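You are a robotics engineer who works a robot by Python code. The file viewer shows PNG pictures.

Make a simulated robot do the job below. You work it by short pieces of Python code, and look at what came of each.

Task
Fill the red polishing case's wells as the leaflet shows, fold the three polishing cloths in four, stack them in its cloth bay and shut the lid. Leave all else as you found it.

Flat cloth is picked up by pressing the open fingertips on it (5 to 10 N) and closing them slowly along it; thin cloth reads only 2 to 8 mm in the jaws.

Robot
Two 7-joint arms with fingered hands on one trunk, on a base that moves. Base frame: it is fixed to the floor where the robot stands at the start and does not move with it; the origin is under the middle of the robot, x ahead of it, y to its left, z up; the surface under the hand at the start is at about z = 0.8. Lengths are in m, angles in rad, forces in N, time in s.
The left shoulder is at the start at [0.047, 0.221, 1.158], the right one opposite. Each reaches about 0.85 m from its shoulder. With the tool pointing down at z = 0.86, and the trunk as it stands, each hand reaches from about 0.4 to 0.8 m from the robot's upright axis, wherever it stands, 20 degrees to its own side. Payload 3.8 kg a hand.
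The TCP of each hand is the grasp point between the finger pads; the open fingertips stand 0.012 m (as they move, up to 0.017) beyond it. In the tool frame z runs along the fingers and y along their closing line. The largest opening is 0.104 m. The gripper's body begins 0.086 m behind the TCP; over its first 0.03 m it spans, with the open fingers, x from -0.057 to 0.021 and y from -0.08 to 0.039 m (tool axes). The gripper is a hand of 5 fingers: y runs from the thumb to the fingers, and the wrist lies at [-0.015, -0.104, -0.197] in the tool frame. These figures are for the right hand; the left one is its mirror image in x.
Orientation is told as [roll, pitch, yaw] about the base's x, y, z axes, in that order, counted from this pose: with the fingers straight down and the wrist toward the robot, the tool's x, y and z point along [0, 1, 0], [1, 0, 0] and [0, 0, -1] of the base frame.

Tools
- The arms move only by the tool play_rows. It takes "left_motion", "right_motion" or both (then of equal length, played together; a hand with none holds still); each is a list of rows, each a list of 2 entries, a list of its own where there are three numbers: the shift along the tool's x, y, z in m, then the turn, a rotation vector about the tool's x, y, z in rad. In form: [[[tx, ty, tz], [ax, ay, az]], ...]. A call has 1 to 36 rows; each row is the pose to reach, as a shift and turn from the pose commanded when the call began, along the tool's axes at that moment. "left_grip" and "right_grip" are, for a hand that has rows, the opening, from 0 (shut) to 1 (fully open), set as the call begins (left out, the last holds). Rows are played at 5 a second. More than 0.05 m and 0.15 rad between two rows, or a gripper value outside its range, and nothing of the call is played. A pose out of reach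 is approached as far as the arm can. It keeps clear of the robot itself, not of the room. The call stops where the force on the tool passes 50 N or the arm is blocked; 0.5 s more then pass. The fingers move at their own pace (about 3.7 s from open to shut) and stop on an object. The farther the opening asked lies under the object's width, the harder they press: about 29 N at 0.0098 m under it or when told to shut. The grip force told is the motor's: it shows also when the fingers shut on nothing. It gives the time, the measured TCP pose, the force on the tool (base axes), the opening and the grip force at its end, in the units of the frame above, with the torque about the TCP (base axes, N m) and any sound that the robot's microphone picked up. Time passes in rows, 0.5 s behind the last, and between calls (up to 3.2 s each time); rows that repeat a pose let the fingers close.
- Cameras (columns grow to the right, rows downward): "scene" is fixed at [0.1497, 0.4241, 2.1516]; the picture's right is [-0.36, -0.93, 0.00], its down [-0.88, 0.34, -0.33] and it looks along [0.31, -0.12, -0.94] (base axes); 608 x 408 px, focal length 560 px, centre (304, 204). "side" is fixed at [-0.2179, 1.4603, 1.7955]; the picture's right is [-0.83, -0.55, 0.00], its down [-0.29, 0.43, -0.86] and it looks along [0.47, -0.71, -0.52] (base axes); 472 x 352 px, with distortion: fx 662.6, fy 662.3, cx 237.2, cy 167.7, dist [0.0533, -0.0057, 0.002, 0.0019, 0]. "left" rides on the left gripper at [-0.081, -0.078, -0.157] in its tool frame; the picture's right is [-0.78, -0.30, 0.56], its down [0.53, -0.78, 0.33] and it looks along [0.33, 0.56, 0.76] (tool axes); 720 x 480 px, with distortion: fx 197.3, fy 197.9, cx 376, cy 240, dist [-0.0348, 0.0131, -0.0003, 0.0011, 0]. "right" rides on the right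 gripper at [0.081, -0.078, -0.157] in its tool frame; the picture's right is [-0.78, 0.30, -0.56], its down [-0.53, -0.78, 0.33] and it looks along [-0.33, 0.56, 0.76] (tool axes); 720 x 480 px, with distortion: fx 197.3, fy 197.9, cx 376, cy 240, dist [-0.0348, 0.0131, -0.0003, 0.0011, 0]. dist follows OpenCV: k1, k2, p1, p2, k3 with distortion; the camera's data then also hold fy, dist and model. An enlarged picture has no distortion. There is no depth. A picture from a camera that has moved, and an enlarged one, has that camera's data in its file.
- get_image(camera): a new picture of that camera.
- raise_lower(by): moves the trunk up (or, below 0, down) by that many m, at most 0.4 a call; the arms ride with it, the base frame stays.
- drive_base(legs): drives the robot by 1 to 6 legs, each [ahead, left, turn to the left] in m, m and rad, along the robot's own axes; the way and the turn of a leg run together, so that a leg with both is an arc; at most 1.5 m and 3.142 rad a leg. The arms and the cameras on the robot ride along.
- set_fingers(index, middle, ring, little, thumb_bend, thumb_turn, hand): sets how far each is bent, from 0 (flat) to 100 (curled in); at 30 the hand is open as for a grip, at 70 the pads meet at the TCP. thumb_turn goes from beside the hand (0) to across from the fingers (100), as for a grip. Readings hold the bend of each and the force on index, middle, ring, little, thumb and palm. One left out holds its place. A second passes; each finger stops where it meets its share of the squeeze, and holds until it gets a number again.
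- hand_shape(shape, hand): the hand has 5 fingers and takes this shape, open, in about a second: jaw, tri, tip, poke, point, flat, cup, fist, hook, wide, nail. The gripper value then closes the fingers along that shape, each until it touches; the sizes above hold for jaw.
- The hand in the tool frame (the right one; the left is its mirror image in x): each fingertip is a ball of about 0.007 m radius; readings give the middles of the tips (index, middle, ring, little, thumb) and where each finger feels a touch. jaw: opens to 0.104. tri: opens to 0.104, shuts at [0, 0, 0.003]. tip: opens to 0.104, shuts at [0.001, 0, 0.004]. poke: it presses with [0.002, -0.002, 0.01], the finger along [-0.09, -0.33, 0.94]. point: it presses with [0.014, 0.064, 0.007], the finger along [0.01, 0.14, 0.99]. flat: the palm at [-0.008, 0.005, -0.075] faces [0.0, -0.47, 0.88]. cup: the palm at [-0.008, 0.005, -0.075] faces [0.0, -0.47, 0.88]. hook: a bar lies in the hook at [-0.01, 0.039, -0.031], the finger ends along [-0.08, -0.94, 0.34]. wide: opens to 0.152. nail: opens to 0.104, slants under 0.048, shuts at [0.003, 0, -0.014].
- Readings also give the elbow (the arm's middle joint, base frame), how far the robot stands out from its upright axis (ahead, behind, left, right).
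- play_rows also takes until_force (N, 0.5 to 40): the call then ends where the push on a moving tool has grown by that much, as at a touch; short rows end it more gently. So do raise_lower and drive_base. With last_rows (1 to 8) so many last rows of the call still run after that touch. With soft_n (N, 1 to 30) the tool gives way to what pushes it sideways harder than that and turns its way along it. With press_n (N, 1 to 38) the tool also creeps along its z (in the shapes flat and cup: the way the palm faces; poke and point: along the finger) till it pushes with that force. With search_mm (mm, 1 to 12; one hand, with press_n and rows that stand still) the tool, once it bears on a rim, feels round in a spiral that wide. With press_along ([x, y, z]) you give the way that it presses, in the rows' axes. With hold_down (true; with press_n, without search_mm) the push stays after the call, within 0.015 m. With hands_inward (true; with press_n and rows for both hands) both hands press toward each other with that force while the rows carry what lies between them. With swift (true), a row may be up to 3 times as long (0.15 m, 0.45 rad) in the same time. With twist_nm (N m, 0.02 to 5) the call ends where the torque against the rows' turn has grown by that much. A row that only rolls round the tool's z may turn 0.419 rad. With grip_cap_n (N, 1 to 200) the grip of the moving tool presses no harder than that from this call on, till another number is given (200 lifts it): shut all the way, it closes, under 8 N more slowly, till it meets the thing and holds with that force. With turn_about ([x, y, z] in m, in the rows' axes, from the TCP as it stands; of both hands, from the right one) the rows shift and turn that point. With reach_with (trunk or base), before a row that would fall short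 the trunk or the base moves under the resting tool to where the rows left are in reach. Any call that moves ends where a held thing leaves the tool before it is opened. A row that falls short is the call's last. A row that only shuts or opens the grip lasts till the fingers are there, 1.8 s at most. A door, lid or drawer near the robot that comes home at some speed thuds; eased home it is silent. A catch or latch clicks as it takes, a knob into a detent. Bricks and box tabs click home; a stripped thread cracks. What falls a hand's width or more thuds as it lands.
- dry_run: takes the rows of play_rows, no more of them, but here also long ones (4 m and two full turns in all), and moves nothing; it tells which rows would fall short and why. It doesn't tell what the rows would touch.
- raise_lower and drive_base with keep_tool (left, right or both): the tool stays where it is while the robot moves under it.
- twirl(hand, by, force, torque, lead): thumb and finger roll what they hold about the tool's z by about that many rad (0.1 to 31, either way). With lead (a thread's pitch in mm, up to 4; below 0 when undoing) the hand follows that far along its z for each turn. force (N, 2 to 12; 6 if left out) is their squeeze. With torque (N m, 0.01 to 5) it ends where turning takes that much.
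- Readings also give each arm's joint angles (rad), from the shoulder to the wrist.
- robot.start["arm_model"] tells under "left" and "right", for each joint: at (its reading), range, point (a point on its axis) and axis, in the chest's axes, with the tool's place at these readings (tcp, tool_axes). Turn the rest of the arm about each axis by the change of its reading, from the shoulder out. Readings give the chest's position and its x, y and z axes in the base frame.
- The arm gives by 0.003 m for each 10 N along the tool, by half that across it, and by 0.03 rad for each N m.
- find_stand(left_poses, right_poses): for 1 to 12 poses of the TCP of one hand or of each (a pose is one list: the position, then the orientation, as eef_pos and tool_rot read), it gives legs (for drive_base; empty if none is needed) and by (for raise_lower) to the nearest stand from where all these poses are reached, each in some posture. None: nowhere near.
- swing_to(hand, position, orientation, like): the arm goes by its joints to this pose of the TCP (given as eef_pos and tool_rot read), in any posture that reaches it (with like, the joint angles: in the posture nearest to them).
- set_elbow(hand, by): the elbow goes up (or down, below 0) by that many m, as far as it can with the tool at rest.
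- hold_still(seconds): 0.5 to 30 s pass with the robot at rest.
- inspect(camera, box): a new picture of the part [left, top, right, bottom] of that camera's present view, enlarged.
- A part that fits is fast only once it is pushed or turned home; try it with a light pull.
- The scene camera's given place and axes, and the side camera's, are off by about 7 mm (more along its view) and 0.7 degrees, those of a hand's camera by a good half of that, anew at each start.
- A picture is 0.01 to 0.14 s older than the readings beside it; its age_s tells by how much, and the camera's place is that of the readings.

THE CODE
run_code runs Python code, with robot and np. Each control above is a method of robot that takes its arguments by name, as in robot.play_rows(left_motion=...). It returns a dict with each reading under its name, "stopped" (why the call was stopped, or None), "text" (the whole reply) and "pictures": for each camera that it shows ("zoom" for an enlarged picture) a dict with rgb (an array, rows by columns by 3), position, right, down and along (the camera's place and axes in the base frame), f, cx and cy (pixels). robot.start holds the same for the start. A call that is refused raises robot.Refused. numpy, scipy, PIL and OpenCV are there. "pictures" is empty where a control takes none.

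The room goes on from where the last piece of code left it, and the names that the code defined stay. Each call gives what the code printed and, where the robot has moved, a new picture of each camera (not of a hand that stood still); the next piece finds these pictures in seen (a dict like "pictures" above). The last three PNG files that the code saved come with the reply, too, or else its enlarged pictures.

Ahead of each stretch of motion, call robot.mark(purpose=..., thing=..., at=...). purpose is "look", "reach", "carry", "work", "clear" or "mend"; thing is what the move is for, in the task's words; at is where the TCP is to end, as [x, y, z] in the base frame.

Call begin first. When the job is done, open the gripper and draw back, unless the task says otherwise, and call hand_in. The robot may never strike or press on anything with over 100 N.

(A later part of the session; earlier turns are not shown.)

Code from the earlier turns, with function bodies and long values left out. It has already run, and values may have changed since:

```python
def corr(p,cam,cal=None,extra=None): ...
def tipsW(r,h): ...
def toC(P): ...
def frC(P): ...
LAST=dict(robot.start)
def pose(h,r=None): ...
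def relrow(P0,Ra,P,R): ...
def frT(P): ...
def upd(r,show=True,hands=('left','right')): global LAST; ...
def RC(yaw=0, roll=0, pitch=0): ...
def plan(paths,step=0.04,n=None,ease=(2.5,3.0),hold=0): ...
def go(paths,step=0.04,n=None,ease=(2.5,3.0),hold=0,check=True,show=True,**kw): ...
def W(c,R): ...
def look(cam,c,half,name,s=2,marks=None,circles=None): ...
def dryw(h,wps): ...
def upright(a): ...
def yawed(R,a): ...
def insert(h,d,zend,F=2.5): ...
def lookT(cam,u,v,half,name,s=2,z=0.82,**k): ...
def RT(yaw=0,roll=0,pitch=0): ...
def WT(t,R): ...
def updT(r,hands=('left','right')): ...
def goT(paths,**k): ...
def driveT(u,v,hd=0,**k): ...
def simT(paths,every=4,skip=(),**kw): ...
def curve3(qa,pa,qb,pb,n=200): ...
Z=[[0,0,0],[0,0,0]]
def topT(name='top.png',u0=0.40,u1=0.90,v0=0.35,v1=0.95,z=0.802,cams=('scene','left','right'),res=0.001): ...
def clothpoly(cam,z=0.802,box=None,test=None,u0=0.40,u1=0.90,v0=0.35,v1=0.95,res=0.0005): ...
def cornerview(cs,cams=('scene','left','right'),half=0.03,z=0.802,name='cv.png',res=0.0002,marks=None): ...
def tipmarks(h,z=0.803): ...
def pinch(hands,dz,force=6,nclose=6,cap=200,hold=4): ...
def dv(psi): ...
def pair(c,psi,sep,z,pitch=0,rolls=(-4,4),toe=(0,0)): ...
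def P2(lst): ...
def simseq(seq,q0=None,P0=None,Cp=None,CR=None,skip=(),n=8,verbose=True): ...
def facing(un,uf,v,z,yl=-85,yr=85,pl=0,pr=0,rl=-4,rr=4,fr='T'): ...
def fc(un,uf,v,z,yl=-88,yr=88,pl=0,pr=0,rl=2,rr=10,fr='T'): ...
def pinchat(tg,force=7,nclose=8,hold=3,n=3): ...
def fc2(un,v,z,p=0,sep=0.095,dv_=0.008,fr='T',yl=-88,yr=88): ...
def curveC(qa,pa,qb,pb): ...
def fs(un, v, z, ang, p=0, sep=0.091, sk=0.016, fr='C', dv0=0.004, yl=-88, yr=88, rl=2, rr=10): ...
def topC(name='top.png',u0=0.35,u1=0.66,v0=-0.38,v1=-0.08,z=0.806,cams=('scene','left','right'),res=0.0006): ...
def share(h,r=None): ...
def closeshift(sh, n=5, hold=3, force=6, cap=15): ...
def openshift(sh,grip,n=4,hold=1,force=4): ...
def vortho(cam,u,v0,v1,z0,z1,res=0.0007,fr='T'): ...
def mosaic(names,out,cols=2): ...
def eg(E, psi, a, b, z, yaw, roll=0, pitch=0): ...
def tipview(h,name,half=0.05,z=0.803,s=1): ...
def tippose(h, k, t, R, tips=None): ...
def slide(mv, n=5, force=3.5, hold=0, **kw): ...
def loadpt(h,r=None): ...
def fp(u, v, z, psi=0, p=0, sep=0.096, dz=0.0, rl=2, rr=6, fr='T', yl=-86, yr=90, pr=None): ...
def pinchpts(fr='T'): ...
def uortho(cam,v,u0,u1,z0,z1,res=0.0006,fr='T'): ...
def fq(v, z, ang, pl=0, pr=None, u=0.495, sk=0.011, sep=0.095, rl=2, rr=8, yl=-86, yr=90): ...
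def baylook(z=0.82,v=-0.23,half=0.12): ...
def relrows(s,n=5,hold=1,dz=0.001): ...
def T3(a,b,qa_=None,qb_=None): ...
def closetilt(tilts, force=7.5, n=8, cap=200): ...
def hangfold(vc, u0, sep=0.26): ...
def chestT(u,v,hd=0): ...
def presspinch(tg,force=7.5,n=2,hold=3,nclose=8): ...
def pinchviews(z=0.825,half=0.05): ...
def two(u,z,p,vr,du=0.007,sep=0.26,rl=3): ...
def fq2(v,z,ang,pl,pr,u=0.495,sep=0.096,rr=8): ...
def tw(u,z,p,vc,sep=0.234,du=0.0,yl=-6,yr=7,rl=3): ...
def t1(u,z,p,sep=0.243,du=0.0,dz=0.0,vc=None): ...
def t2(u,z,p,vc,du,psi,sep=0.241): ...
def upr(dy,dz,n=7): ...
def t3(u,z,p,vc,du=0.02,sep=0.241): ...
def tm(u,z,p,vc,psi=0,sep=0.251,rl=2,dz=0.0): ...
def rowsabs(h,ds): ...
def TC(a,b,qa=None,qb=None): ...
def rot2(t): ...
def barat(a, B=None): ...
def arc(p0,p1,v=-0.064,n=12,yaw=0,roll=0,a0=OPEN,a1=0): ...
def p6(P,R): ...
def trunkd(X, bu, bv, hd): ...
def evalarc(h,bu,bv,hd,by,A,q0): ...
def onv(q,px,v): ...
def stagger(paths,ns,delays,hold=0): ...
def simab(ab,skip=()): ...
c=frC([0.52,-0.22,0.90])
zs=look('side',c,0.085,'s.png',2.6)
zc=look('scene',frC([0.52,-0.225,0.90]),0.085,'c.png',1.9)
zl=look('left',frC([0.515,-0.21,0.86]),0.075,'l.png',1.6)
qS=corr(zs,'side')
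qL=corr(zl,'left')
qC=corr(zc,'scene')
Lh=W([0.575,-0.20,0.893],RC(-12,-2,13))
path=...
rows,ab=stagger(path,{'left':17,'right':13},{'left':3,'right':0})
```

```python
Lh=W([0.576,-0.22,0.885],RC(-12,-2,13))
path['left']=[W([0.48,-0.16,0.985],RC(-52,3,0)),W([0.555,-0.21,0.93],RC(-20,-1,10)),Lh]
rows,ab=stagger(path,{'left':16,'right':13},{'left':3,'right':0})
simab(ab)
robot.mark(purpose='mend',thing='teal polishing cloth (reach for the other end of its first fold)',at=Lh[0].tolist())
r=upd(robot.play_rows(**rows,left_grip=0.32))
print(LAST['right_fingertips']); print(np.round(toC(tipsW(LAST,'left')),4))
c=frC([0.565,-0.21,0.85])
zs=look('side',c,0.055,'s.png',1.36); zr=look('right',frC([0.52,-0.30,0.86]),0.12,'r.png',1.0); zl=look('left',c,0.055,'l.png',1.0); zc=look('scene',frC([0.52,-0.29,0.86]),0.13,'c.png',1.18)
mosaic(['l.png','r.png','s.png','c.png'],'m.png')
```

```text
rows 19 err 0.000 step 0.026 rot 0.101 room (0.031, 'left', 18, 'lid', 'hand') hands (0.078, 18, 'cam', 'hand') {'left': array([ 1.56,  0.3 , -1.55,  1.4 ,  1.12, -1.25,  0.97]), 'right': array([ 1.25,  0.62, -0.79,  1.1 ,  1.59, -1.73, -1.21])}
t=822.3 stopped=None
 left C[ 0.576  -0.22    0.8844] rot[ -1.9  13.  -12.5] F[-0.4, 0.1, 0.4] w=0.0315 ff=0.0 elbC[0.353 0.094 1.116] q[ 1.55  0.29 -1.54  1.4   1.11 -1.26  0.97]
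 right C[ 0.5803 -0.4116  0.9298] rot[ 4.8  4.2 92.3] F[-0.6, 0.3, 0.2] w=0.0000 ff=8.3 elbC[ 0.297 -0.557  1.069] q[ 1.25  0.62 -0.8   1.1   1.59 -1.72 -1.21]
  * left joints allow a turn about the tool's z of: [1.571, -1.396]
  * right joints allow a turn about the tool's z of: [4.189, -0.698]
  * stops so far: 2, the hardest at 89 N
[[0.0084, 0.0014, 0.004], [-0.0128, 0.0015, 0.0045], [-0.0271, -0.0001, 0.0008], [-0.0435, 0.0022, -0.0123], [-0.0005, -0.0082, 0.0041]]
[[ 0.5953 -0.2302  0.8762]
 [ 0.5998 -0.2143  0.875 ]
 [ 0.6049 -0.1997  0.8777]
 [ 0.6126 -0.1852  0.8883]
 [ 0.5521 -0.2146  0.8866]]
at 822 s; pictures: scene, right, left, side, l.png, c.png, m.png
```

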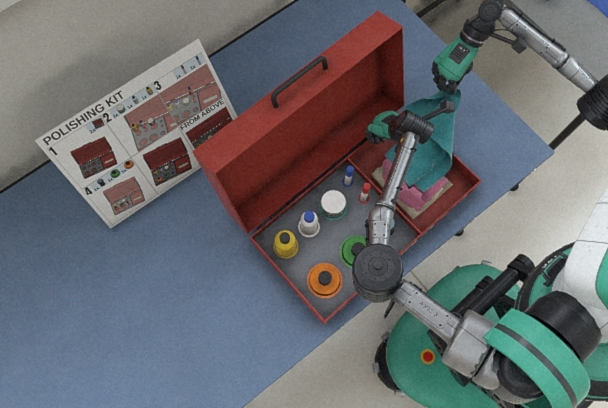

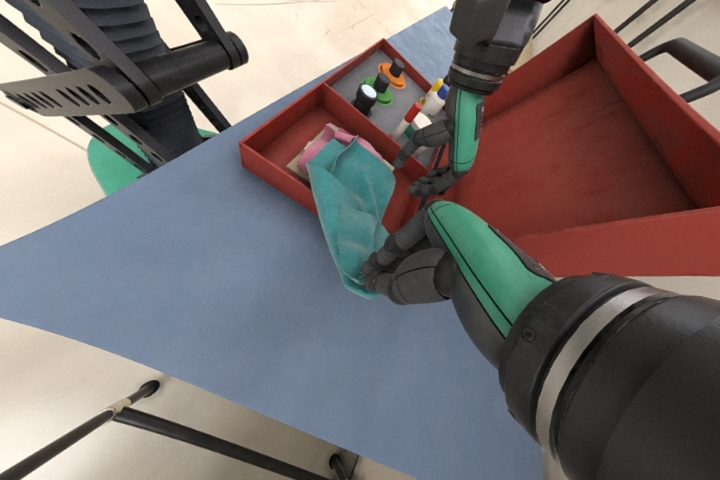

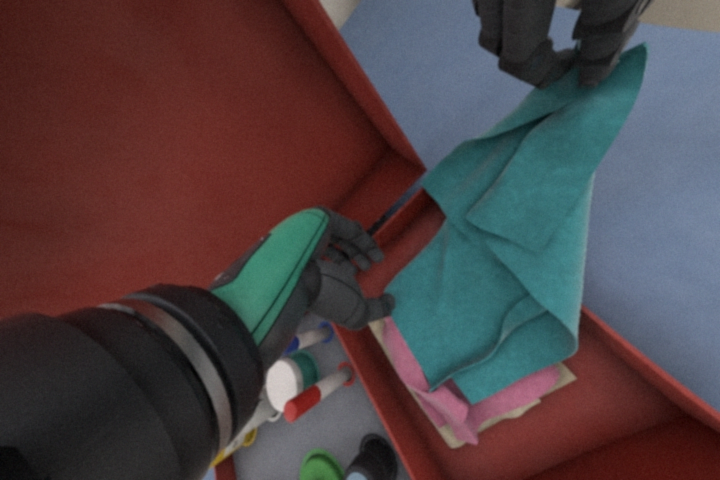

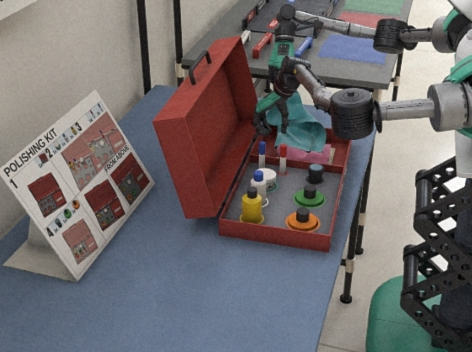

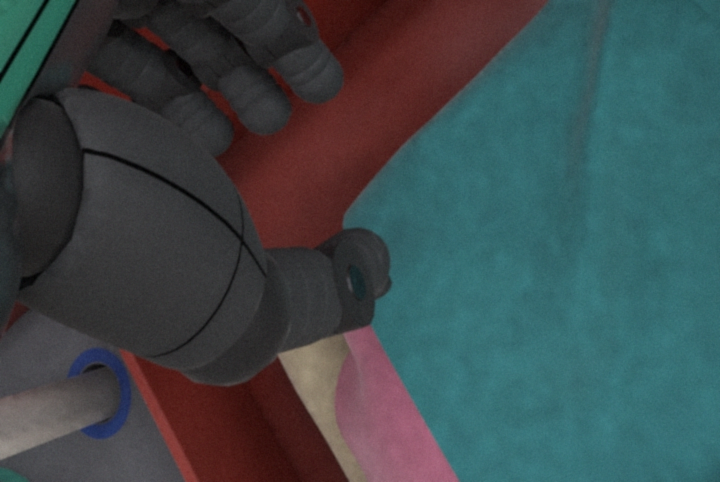

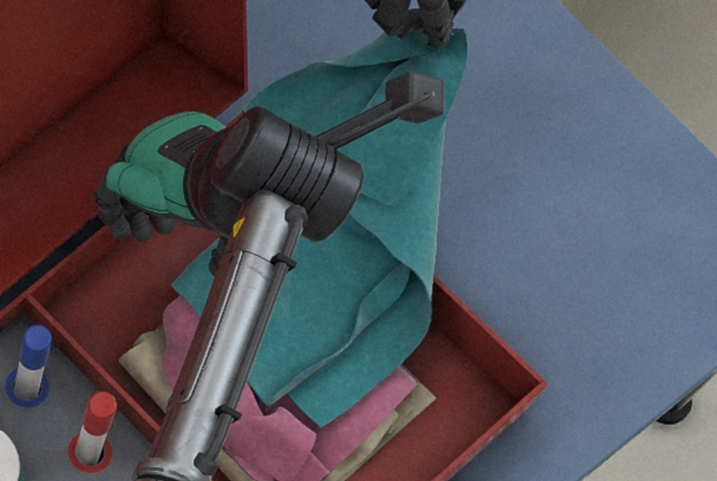

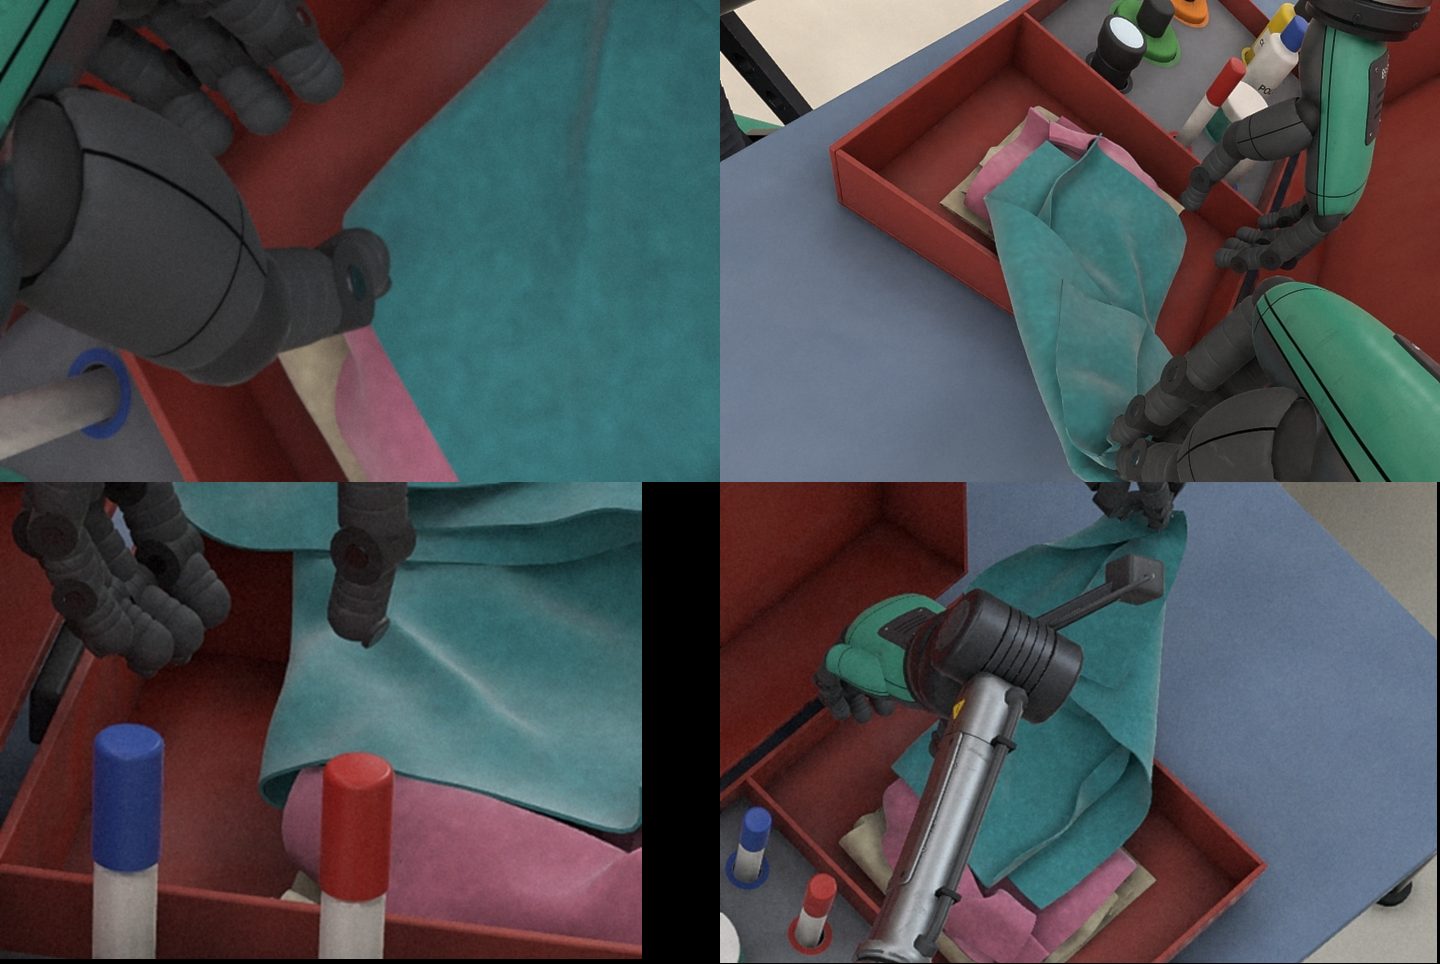

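```python
qS=corr(zs,'side'); qL=corr(zl,'left'); qC=corr(zc,'scene'); qR=corr(zr,'right')
print("F' side+scene",TC((261,297),(173,288),qS,qC))
print("F' side+left",TC((261,297),(345,218),qS,qL))
print("F' side+right",TC((261,297),(466,237),qS,qR))
print("F' left+right",TC((345,218),(466,237),qL,qR))
topC('top.png',u0=0.48,u1=0.66,v0=-0.30,v1=-0.12,z=0.838,res=0.0004)
z2=look('side',frC([0.572,-0.2,0.838]),0.03,'s.png',2.0); z3=look('right',frC([0.572,-0.215,0.835]),0.045,'r.png',1.3)
```

```text
F' side+scene (array([ 0.5796, -0.1979,  0.8377]), 0.001)
F' side+left (array([ 0.5787, -0.2003,  0.836 ]), 0.0024)
F' side+right (array([ 0.5796, -0.1935,  0.8404]), 0.0002)
F' left+right (array([ 0.5746, -0.2064,  0.8513]), 0.0019)
at 822 s; pictures: top.png, s.png, r.png
```

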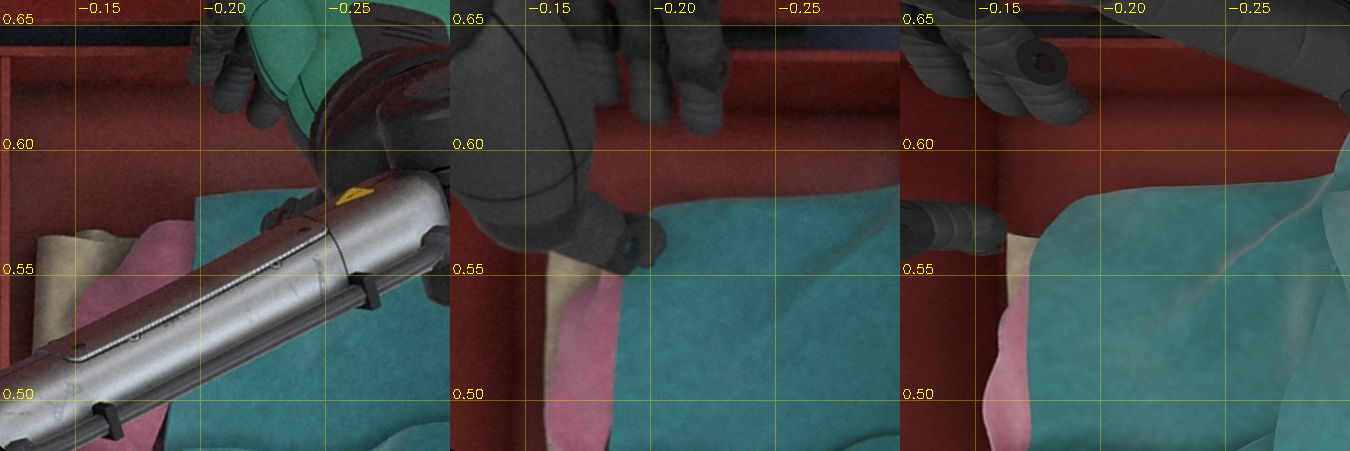

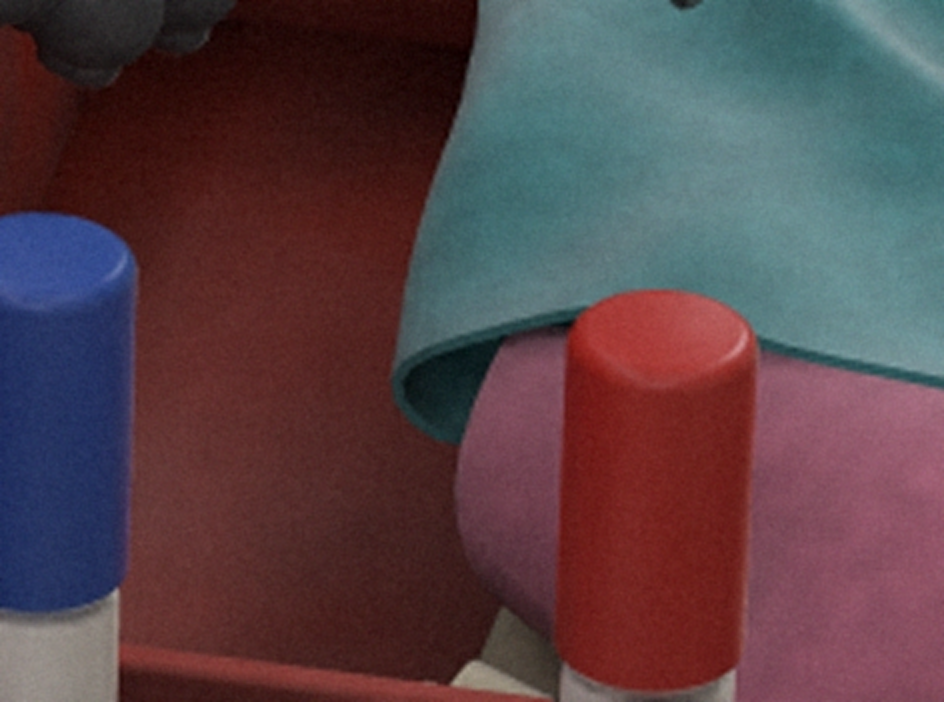

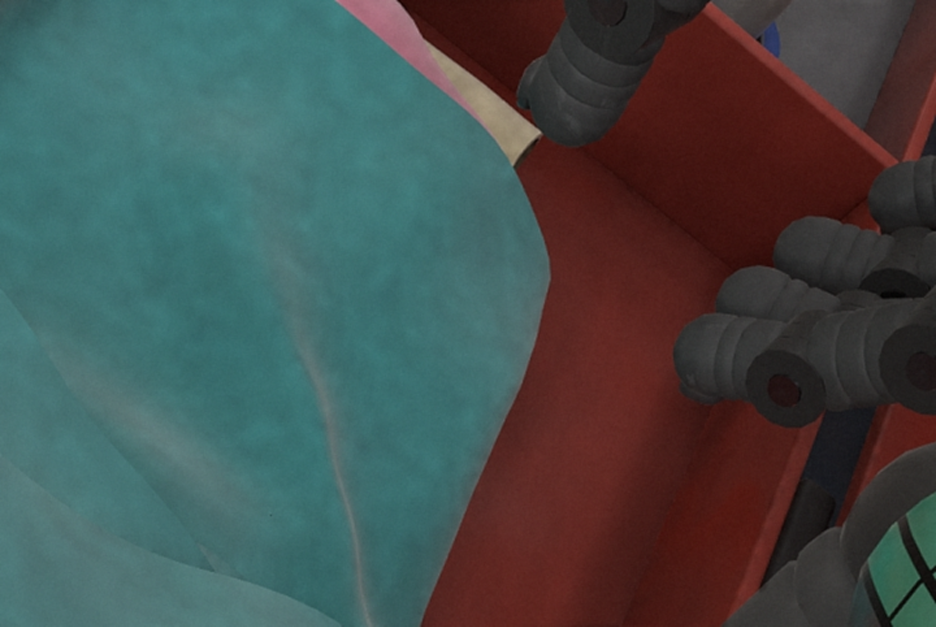

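```python
Lg=W([0.5725,-0.2145,0.837],RC(-6,-1,11))
robot.mark(purpose='mend',thing='teal polishing cloth (pinch the other end of its first fold)',at=Lg[0].tolist())
r=go({'left':[W([0.574,-0.216,0.86],RC(-8,-1.5,12)),Lg]},n=6,until_force=3)
print(np.round(toC(tipsW(LAST,'left')),4))
c=frC([0.57,-0.21,0.84])
zs=look('side',c,0.04,'s.png',1.36); zr=look('right',c,0.05,'r.png',1.0); zl=look('left',c,0.04,'l.png',1.0)
mosaic(['l.png','r.png','s.png'],'m.png')
```

```text
t=825.4 stopped=stopped in row 6 (left hand): the force on the tool changed by as much as was asked; the commanded pose now lies on the row's line, as far along as the tool got
 left C[ 0.5714 -0.2147  0.8392] rot[-1.1 10.8 -6.1] F[-2.2, -0.7, 1.8] w=0.0319 ff=0.1 elbC[0.349 0.096 1.095] q[ 1.48  0.3  -1.59  1.43  0.97 -1.23  1.14]
  * left_touch: [None, [0.0122, 0.0534, -0.0224], None, None, None]
  * left joints allow a turn about the tool's z of: [1.745, -1.396]
  * stops so far: 2, the hardest at 89 N
  * stopped in row 6 (left hand): the force on the tool changed by as much as was asked; the commanded pose now lies on the row's line, as far along as the tool got
[[ 0.592  -0.2226  0.8317]
 [ 0.5942 -0.206   0.8317]
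 [ 0.5982 -0.1913  0.8338]
 [ 0.6039 -0.1761  0.8447]
 [ 0.547  -0.2119  0.8404]]
at 825 s; pictures: scene, left, side, r.png, l.png, m.png
```

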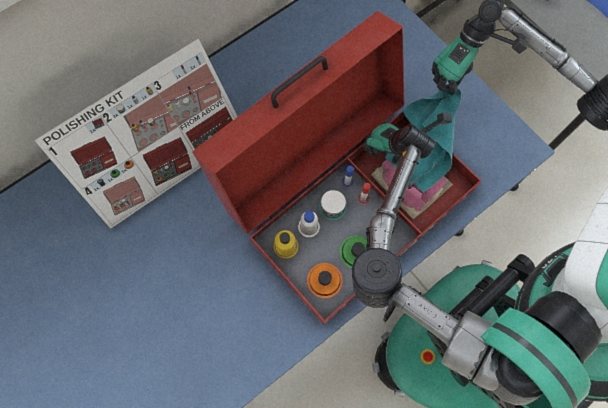

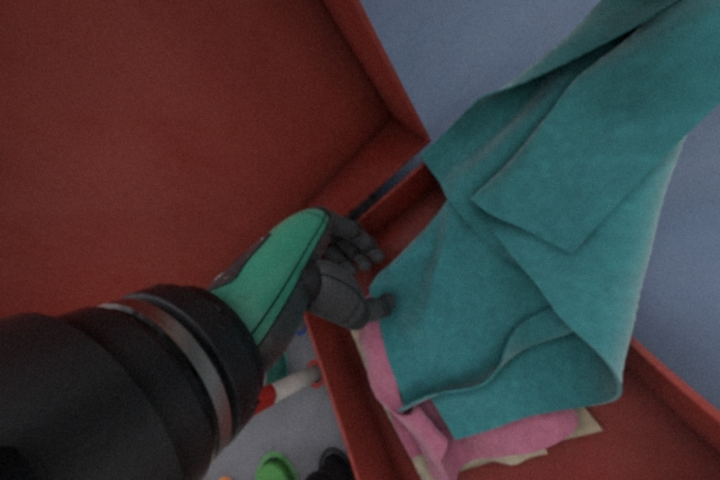

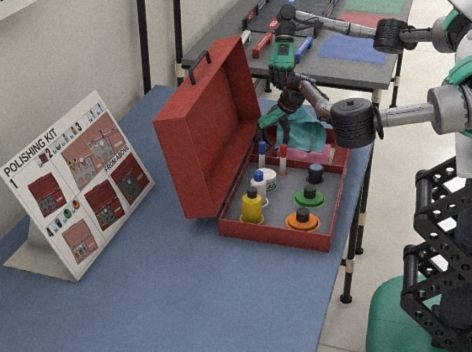

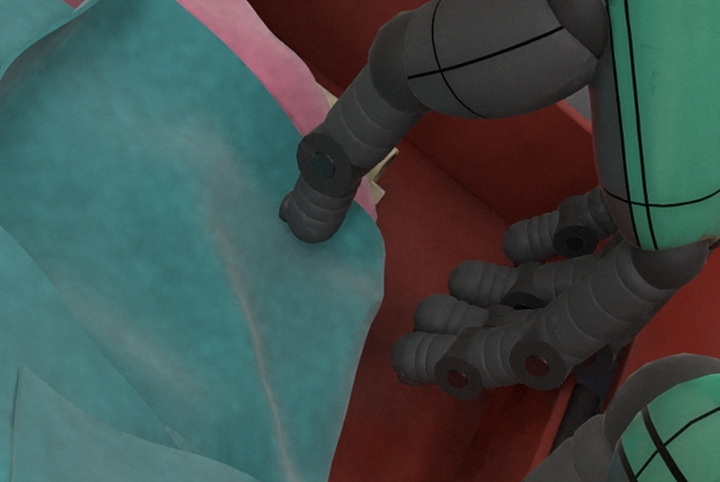

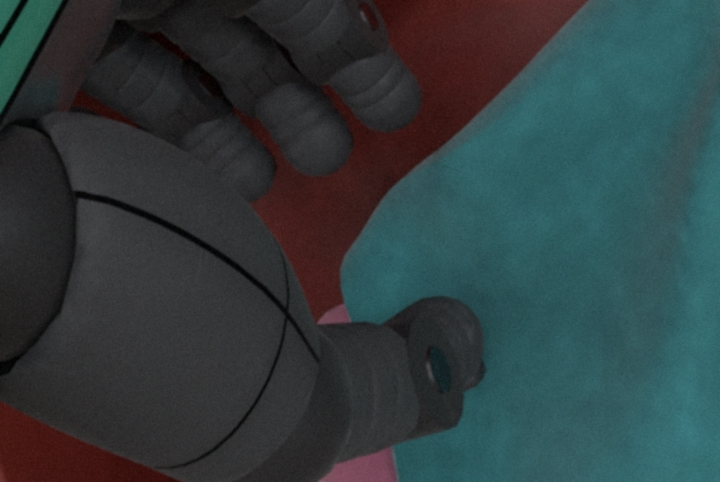

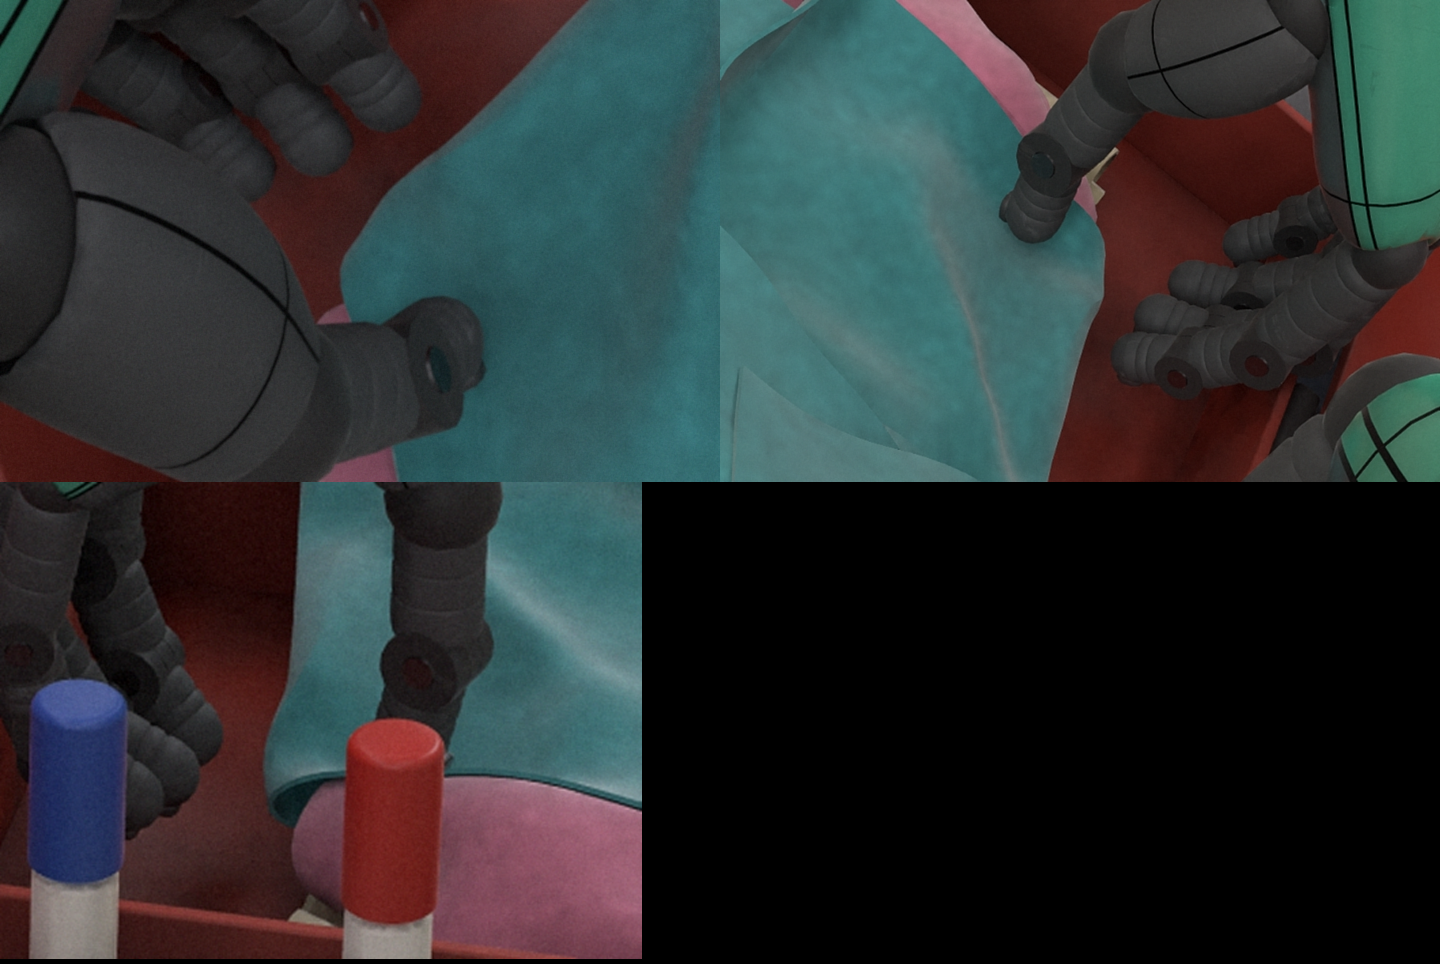

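```python
P,R=pose('left'); d=frC([0.0015,0.0005,-0.002])
rows=[relrow(P,R,P+d*k,R) for k in (0,0,0.3,0.7,1,1,1,1,1)]
r=upd(robot.play_rows(left_motion=rows,left_grip=0.0,grip_cap_n=8),hands=('left',))
print(np.round(toC(tipsW(LAST,'left')),4),LAST['left_fingertips'])
c=frC([0.57,-0.21,0.84])
zs=look('side',c,0.04,'s.png',1.36); zr=look('right',c,0.04,'r.png',1.0); zl=look('left',c,0.04,'l.png',1.0)
mosaic(['l.png','r.png','s.png'],'m.png')
```

```text
t=829.0 stopped=None
 left C[ 0.5741 -0.2147  0.8372] rot[-1.1 11.  -6.2] F[-0.3, 0.0, 0.5] w=0.0000 ff=8.0 elbC[0.349 0.094 1.094] q[ 1.48  0.3  -1.59  1.41  0.97 -1.22  1.13]
  * left_mean force: [-0.25, -0.06, 0.55]
  * right_mean force: [-0.64, 0.34, 0.17]
  * left joints allow a turn about the tool's z of: [1.571, -1.222]
  * stops so far: 2, the hardest at 89 N
[[ 0.5759 -0.2208  0.8316]
 [ 0.5749 -0.2041  0.8343]
 [ 0.5774 -0.1882  0.8361]
 [ 0.5824 -0.1725  0.8486]
 [ 0.5651 -0.2132  0.8353]] [[-0.0058, 0.0035, 0.0051], [0.0107, 0.0002, 0.0027], [0.0267, 0.0006, 0.0005], [0.0426, 0.0014, -0.0127], [0.0006, -0.0086, 0.0036]]
at 829 s; pictures: scene, left, side, r.png, l.png, m.png
```

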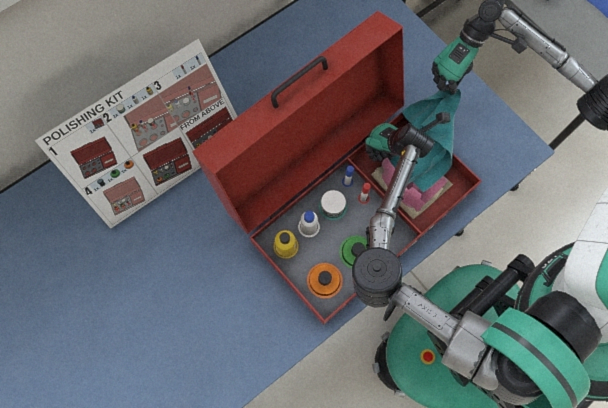

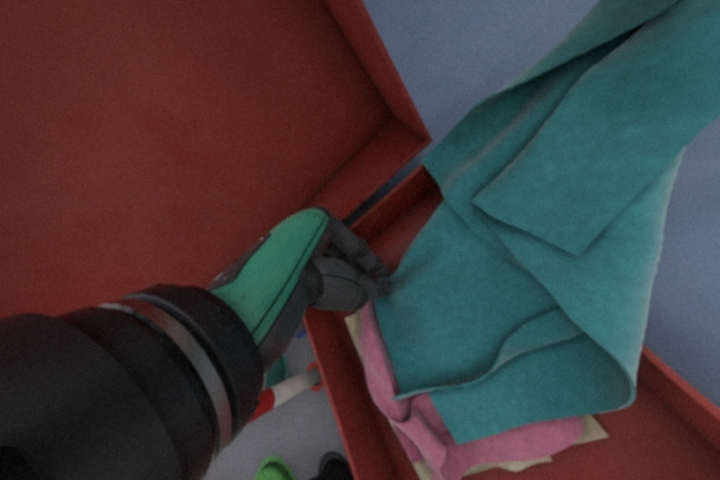

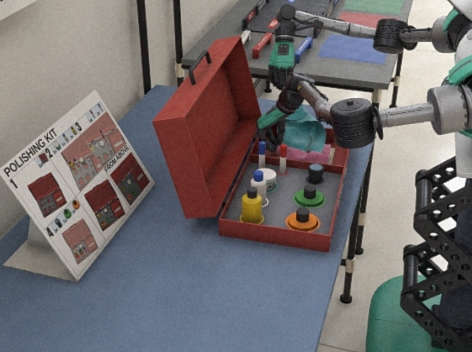

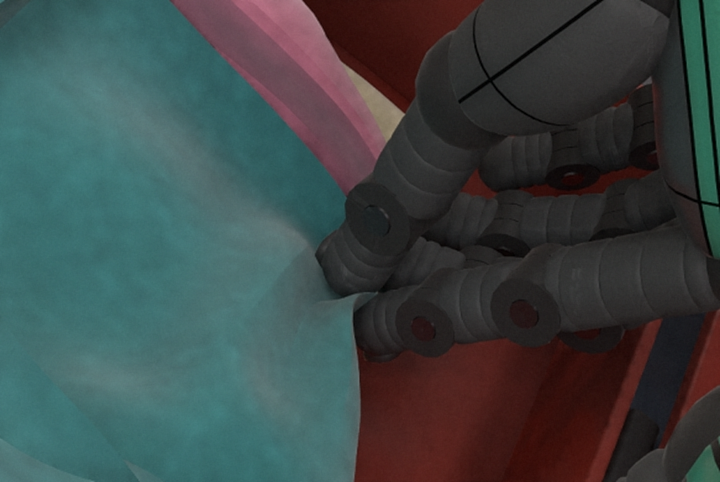

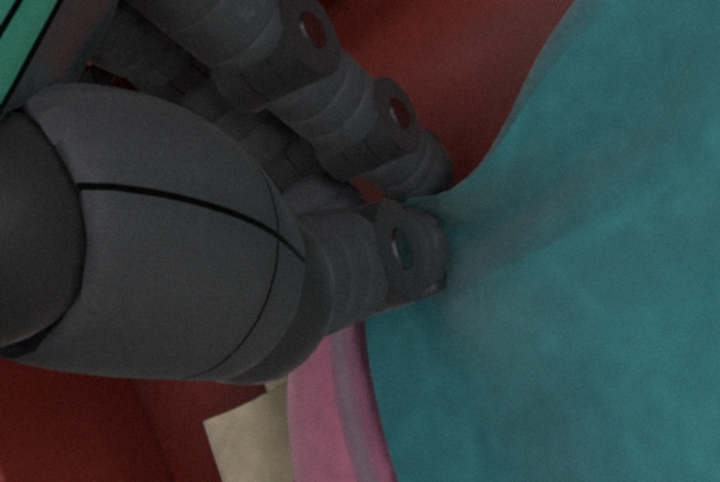

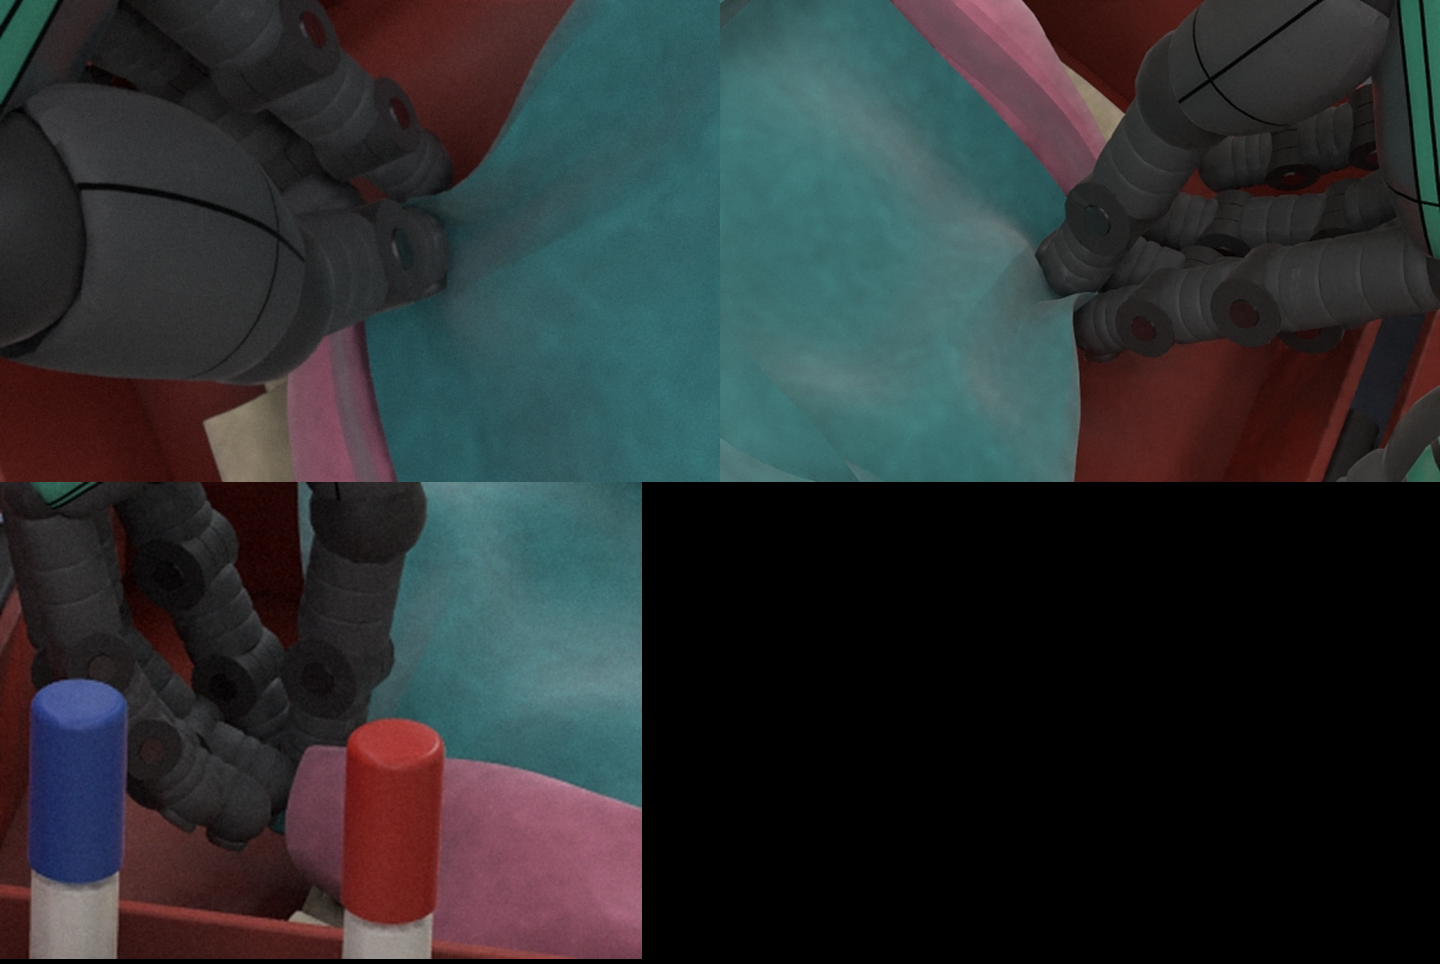

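```python
robot.mark(purpose='mend',thing='teal polishing cloth (hang it from both ends of its first fold)',at=frC([0.47,-0.15,1.05]).tolist())
r=go({'left':[W([0.572,-0.213,0.877],RC(-6,-1,9))]},n=6)
print(LAST['left_fingertips'])
c=frC([0.56,-0.21,0.86])
zs=look('side',c,0.06,'s.png',1.36); zr=look('right',c,0.06,'r.png',1.0); zl=look('left',c,0.05,'l.png',1.0)
mosaic(['l.png','r.png','s.png'],'m.png')
```

```text
t=830.4 stopped=None
 left C[ 0.5722 -0.212   0.8761] rot[-1.   9.2 -6.1] F[0.1, 0.2, 0.1] w=0.0000 ff=8.0 elbC[0.35  0.105 1.109] q[ 1.52  0.33 -1.55  1.5   0.98 -1.29  1.15]
  * left joints allow a turn about the tool's z of: [1.92, -1.396]
  * stops so far: 2, the hardest at 89 N
[[-0.0075, 0.0036, 0.0056], [0.0107, 0.0002, 0.0027], [0.0267, 0.0006, 0.0005], [0.0426, 0.0014, -0.0127], [0.0006, -0.0086, 0.0036]]
at 830 s; pictures: scene, left, side, r.png, l.png, m.png
```

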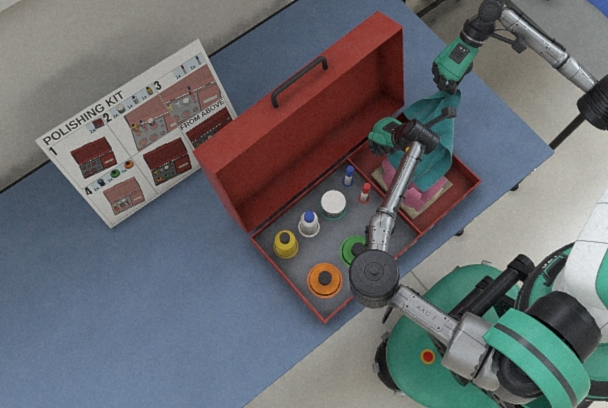

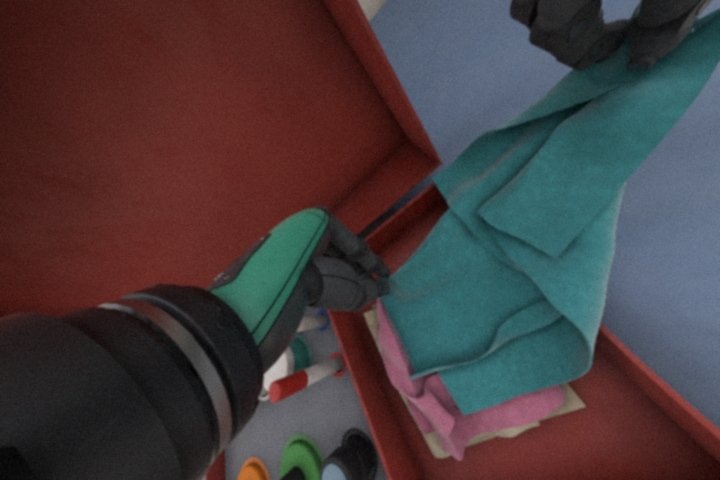

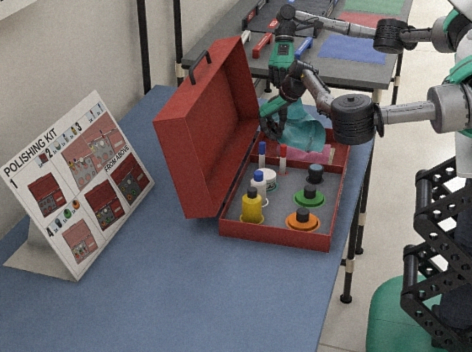

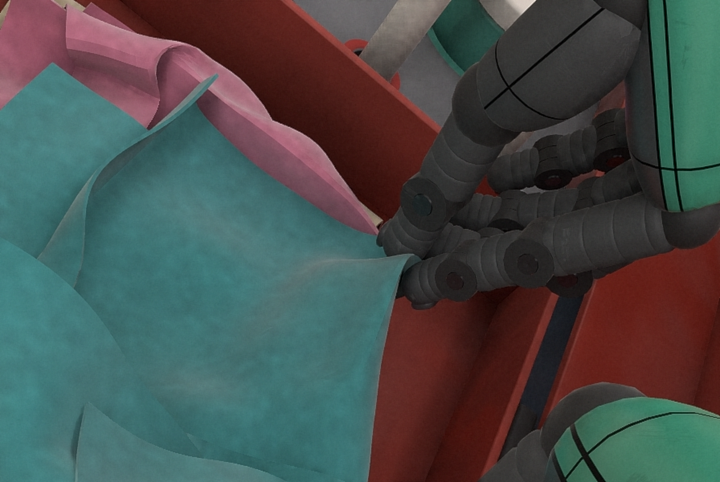

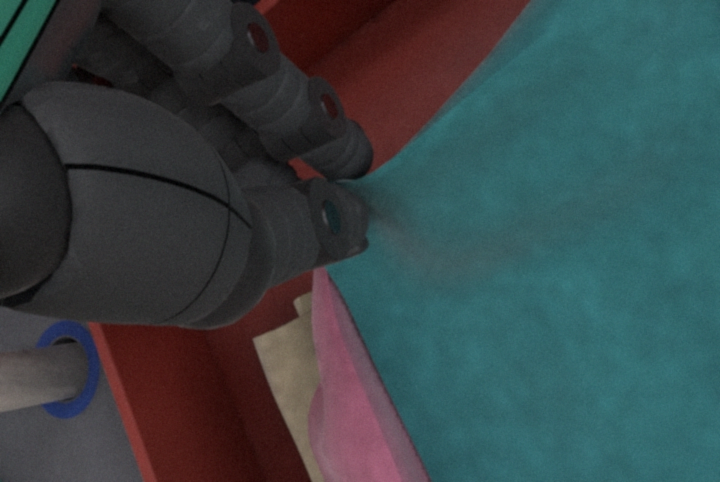

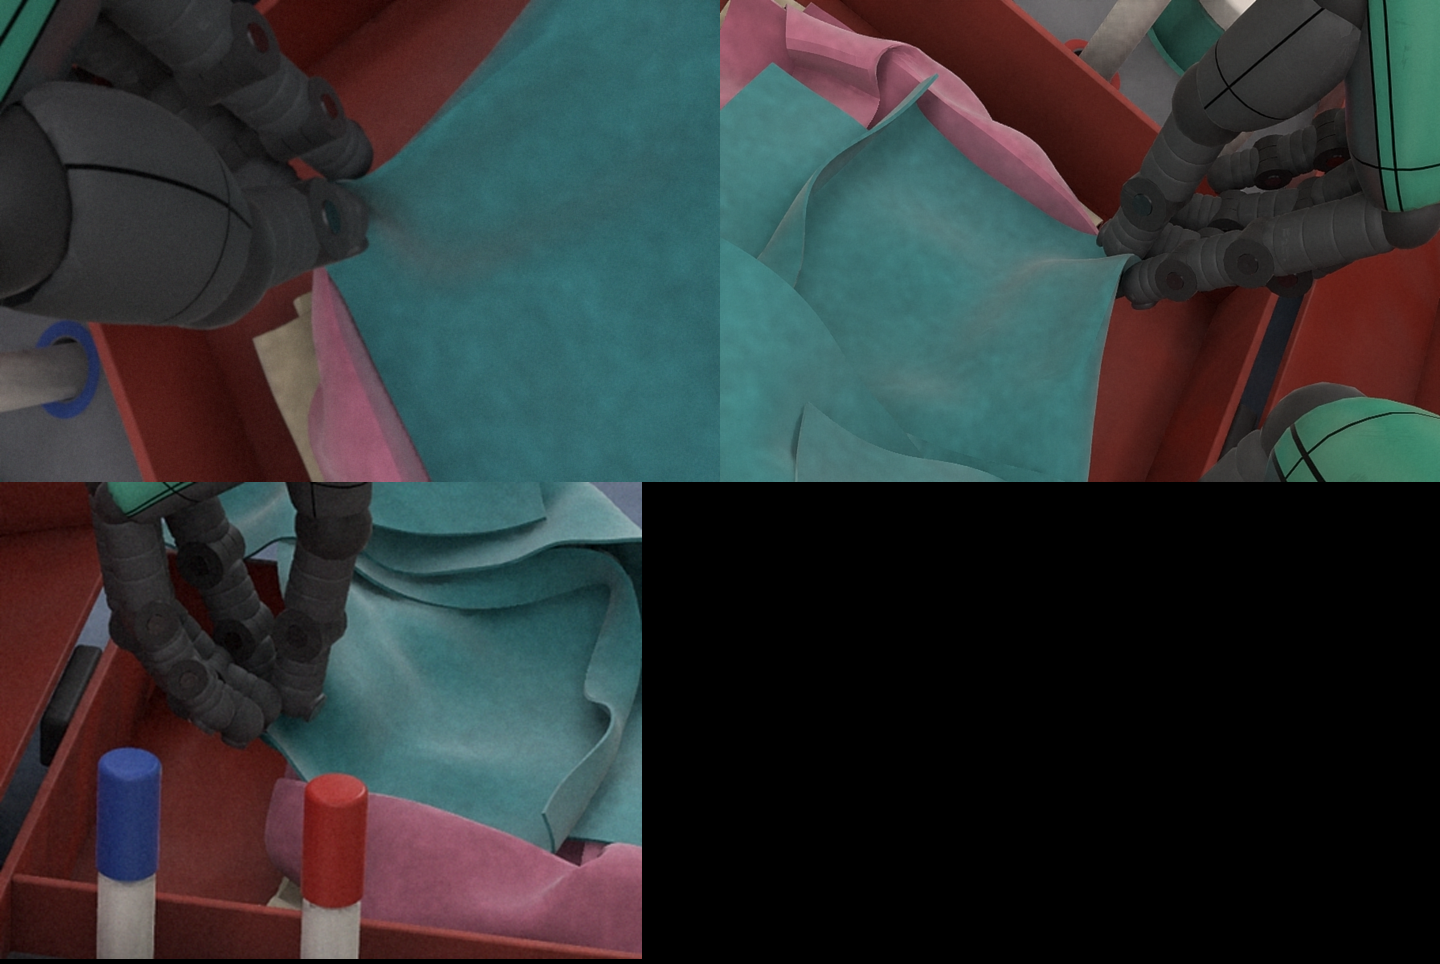

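```python
OFF={'left':np.array([-0.002,-0.003,0.004]),'right':np.array([0.002,-0.004,0.004])}
def hp(h,c,R): return (frC(c)-R@OFF[h],R)
print(pinchpts('C'))
path={'left':[hp('left',[0.555,-0.20,0.94],RC(-5,-1,4)),hp('left',[0.515,-0.18,1.01],RC(-3,-2,-3)),hp('left',[0.475,-0.17,1.06],RC(0,-3,-8))],
      'right':[hp('right',[0.56,-0.422,0.965],RC(94,5,2)),hp('right',[0.518,-0.43,1.02],RC(96,5,-3)),hp('right',[0.475,-0.43,1.06],RC(98,5,-8))]}
simT(path,step=0.02)
r=go(path,step=0.02,hold=1)
print(pinchpts('C'),LAST['left_fingertips'],LAST['right_fingertips'])
c=frC([0.475,-0.30,0.98])
zs=look('side',c,0.15,'s.png',1.36); zr=look('right',c,0.13,'r.png',1.0); zl=look('left',c,0.13,'l.png',1.0); zc=look('scene',frC([0.49,-0.28,0.94]),0.17,'c.png',1.18)
mosaic(['l.png','r.png','s.png','c.png'],'m.png')
```

```text
[array([ 0.5684, -0.2137,  0.8727]), array([ 0.5782, -0.416 ,  0.9263])]
sim rows 14 err 0.000 room (0.042, 'left', 0, 'lid', 'hand') hands (0.081, 0, 'cam', 'hand') {'left': array([ 1.78,  0.6 , -1.37,  2.16,  0.98, -1.66,  1.51]), 'right': array([ 1.18,  0.89, -0.55,  1.51,  1.99, -1.88, -0.97])}
t=833.5 stopped=None
 left C[ 0.4769 -0.1684  1.0649] rot[-3.1 -8.   0.2] F[0.0, -0.3, 0.1] w=0.0000 ff=7.6 elbC[0.324 0.181 1.184] q[ 1.78  0.6  -1.37  2.17  0.98 -1.66  1.5 ]
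 right C[ 0.4769 -0.4259  1.0642] rot[ 5.  -7.9 97.3] F[-0.8, 0.6, 0.1] w=0.0000 ff=8.0 elbC[ 0.243 -0.625  1.091] q[ 1.22  0.92 -0.62  1.52  2.03 -1.84 -0.99]
  * left joints allow a turn about the tool's z of: [4.189, -1.745]
  * right joints allow a turn about the tool's z of: [4.189, -1.571]
  * stops so far: 2, the hardest at 89 N
[array([ 0.4745, -0.1706,  1.0606]), array([ 0.475 , -0.4296,  1.0599])] [[-0.0075, 0.0036, 0.0056], [0.0107, 0.0002, 0.0027], [0.0267, 0.0006, 0.0005], [0.0426, 0.0014, -0.0127], [0.0006, -0.0086, 0.0036]] [[0.0084, 0.0014, 0.004], [-0.0128, 0.0015, 0.0045], [-0.0283, 0.0004, 0.0002], [-0.0435, 0.0022, -0.0123], [-0.0003, -0.0074, 0.0037]]
at 835 s; pictures: scene, right, left, side, l.png, c.png, m.png
```

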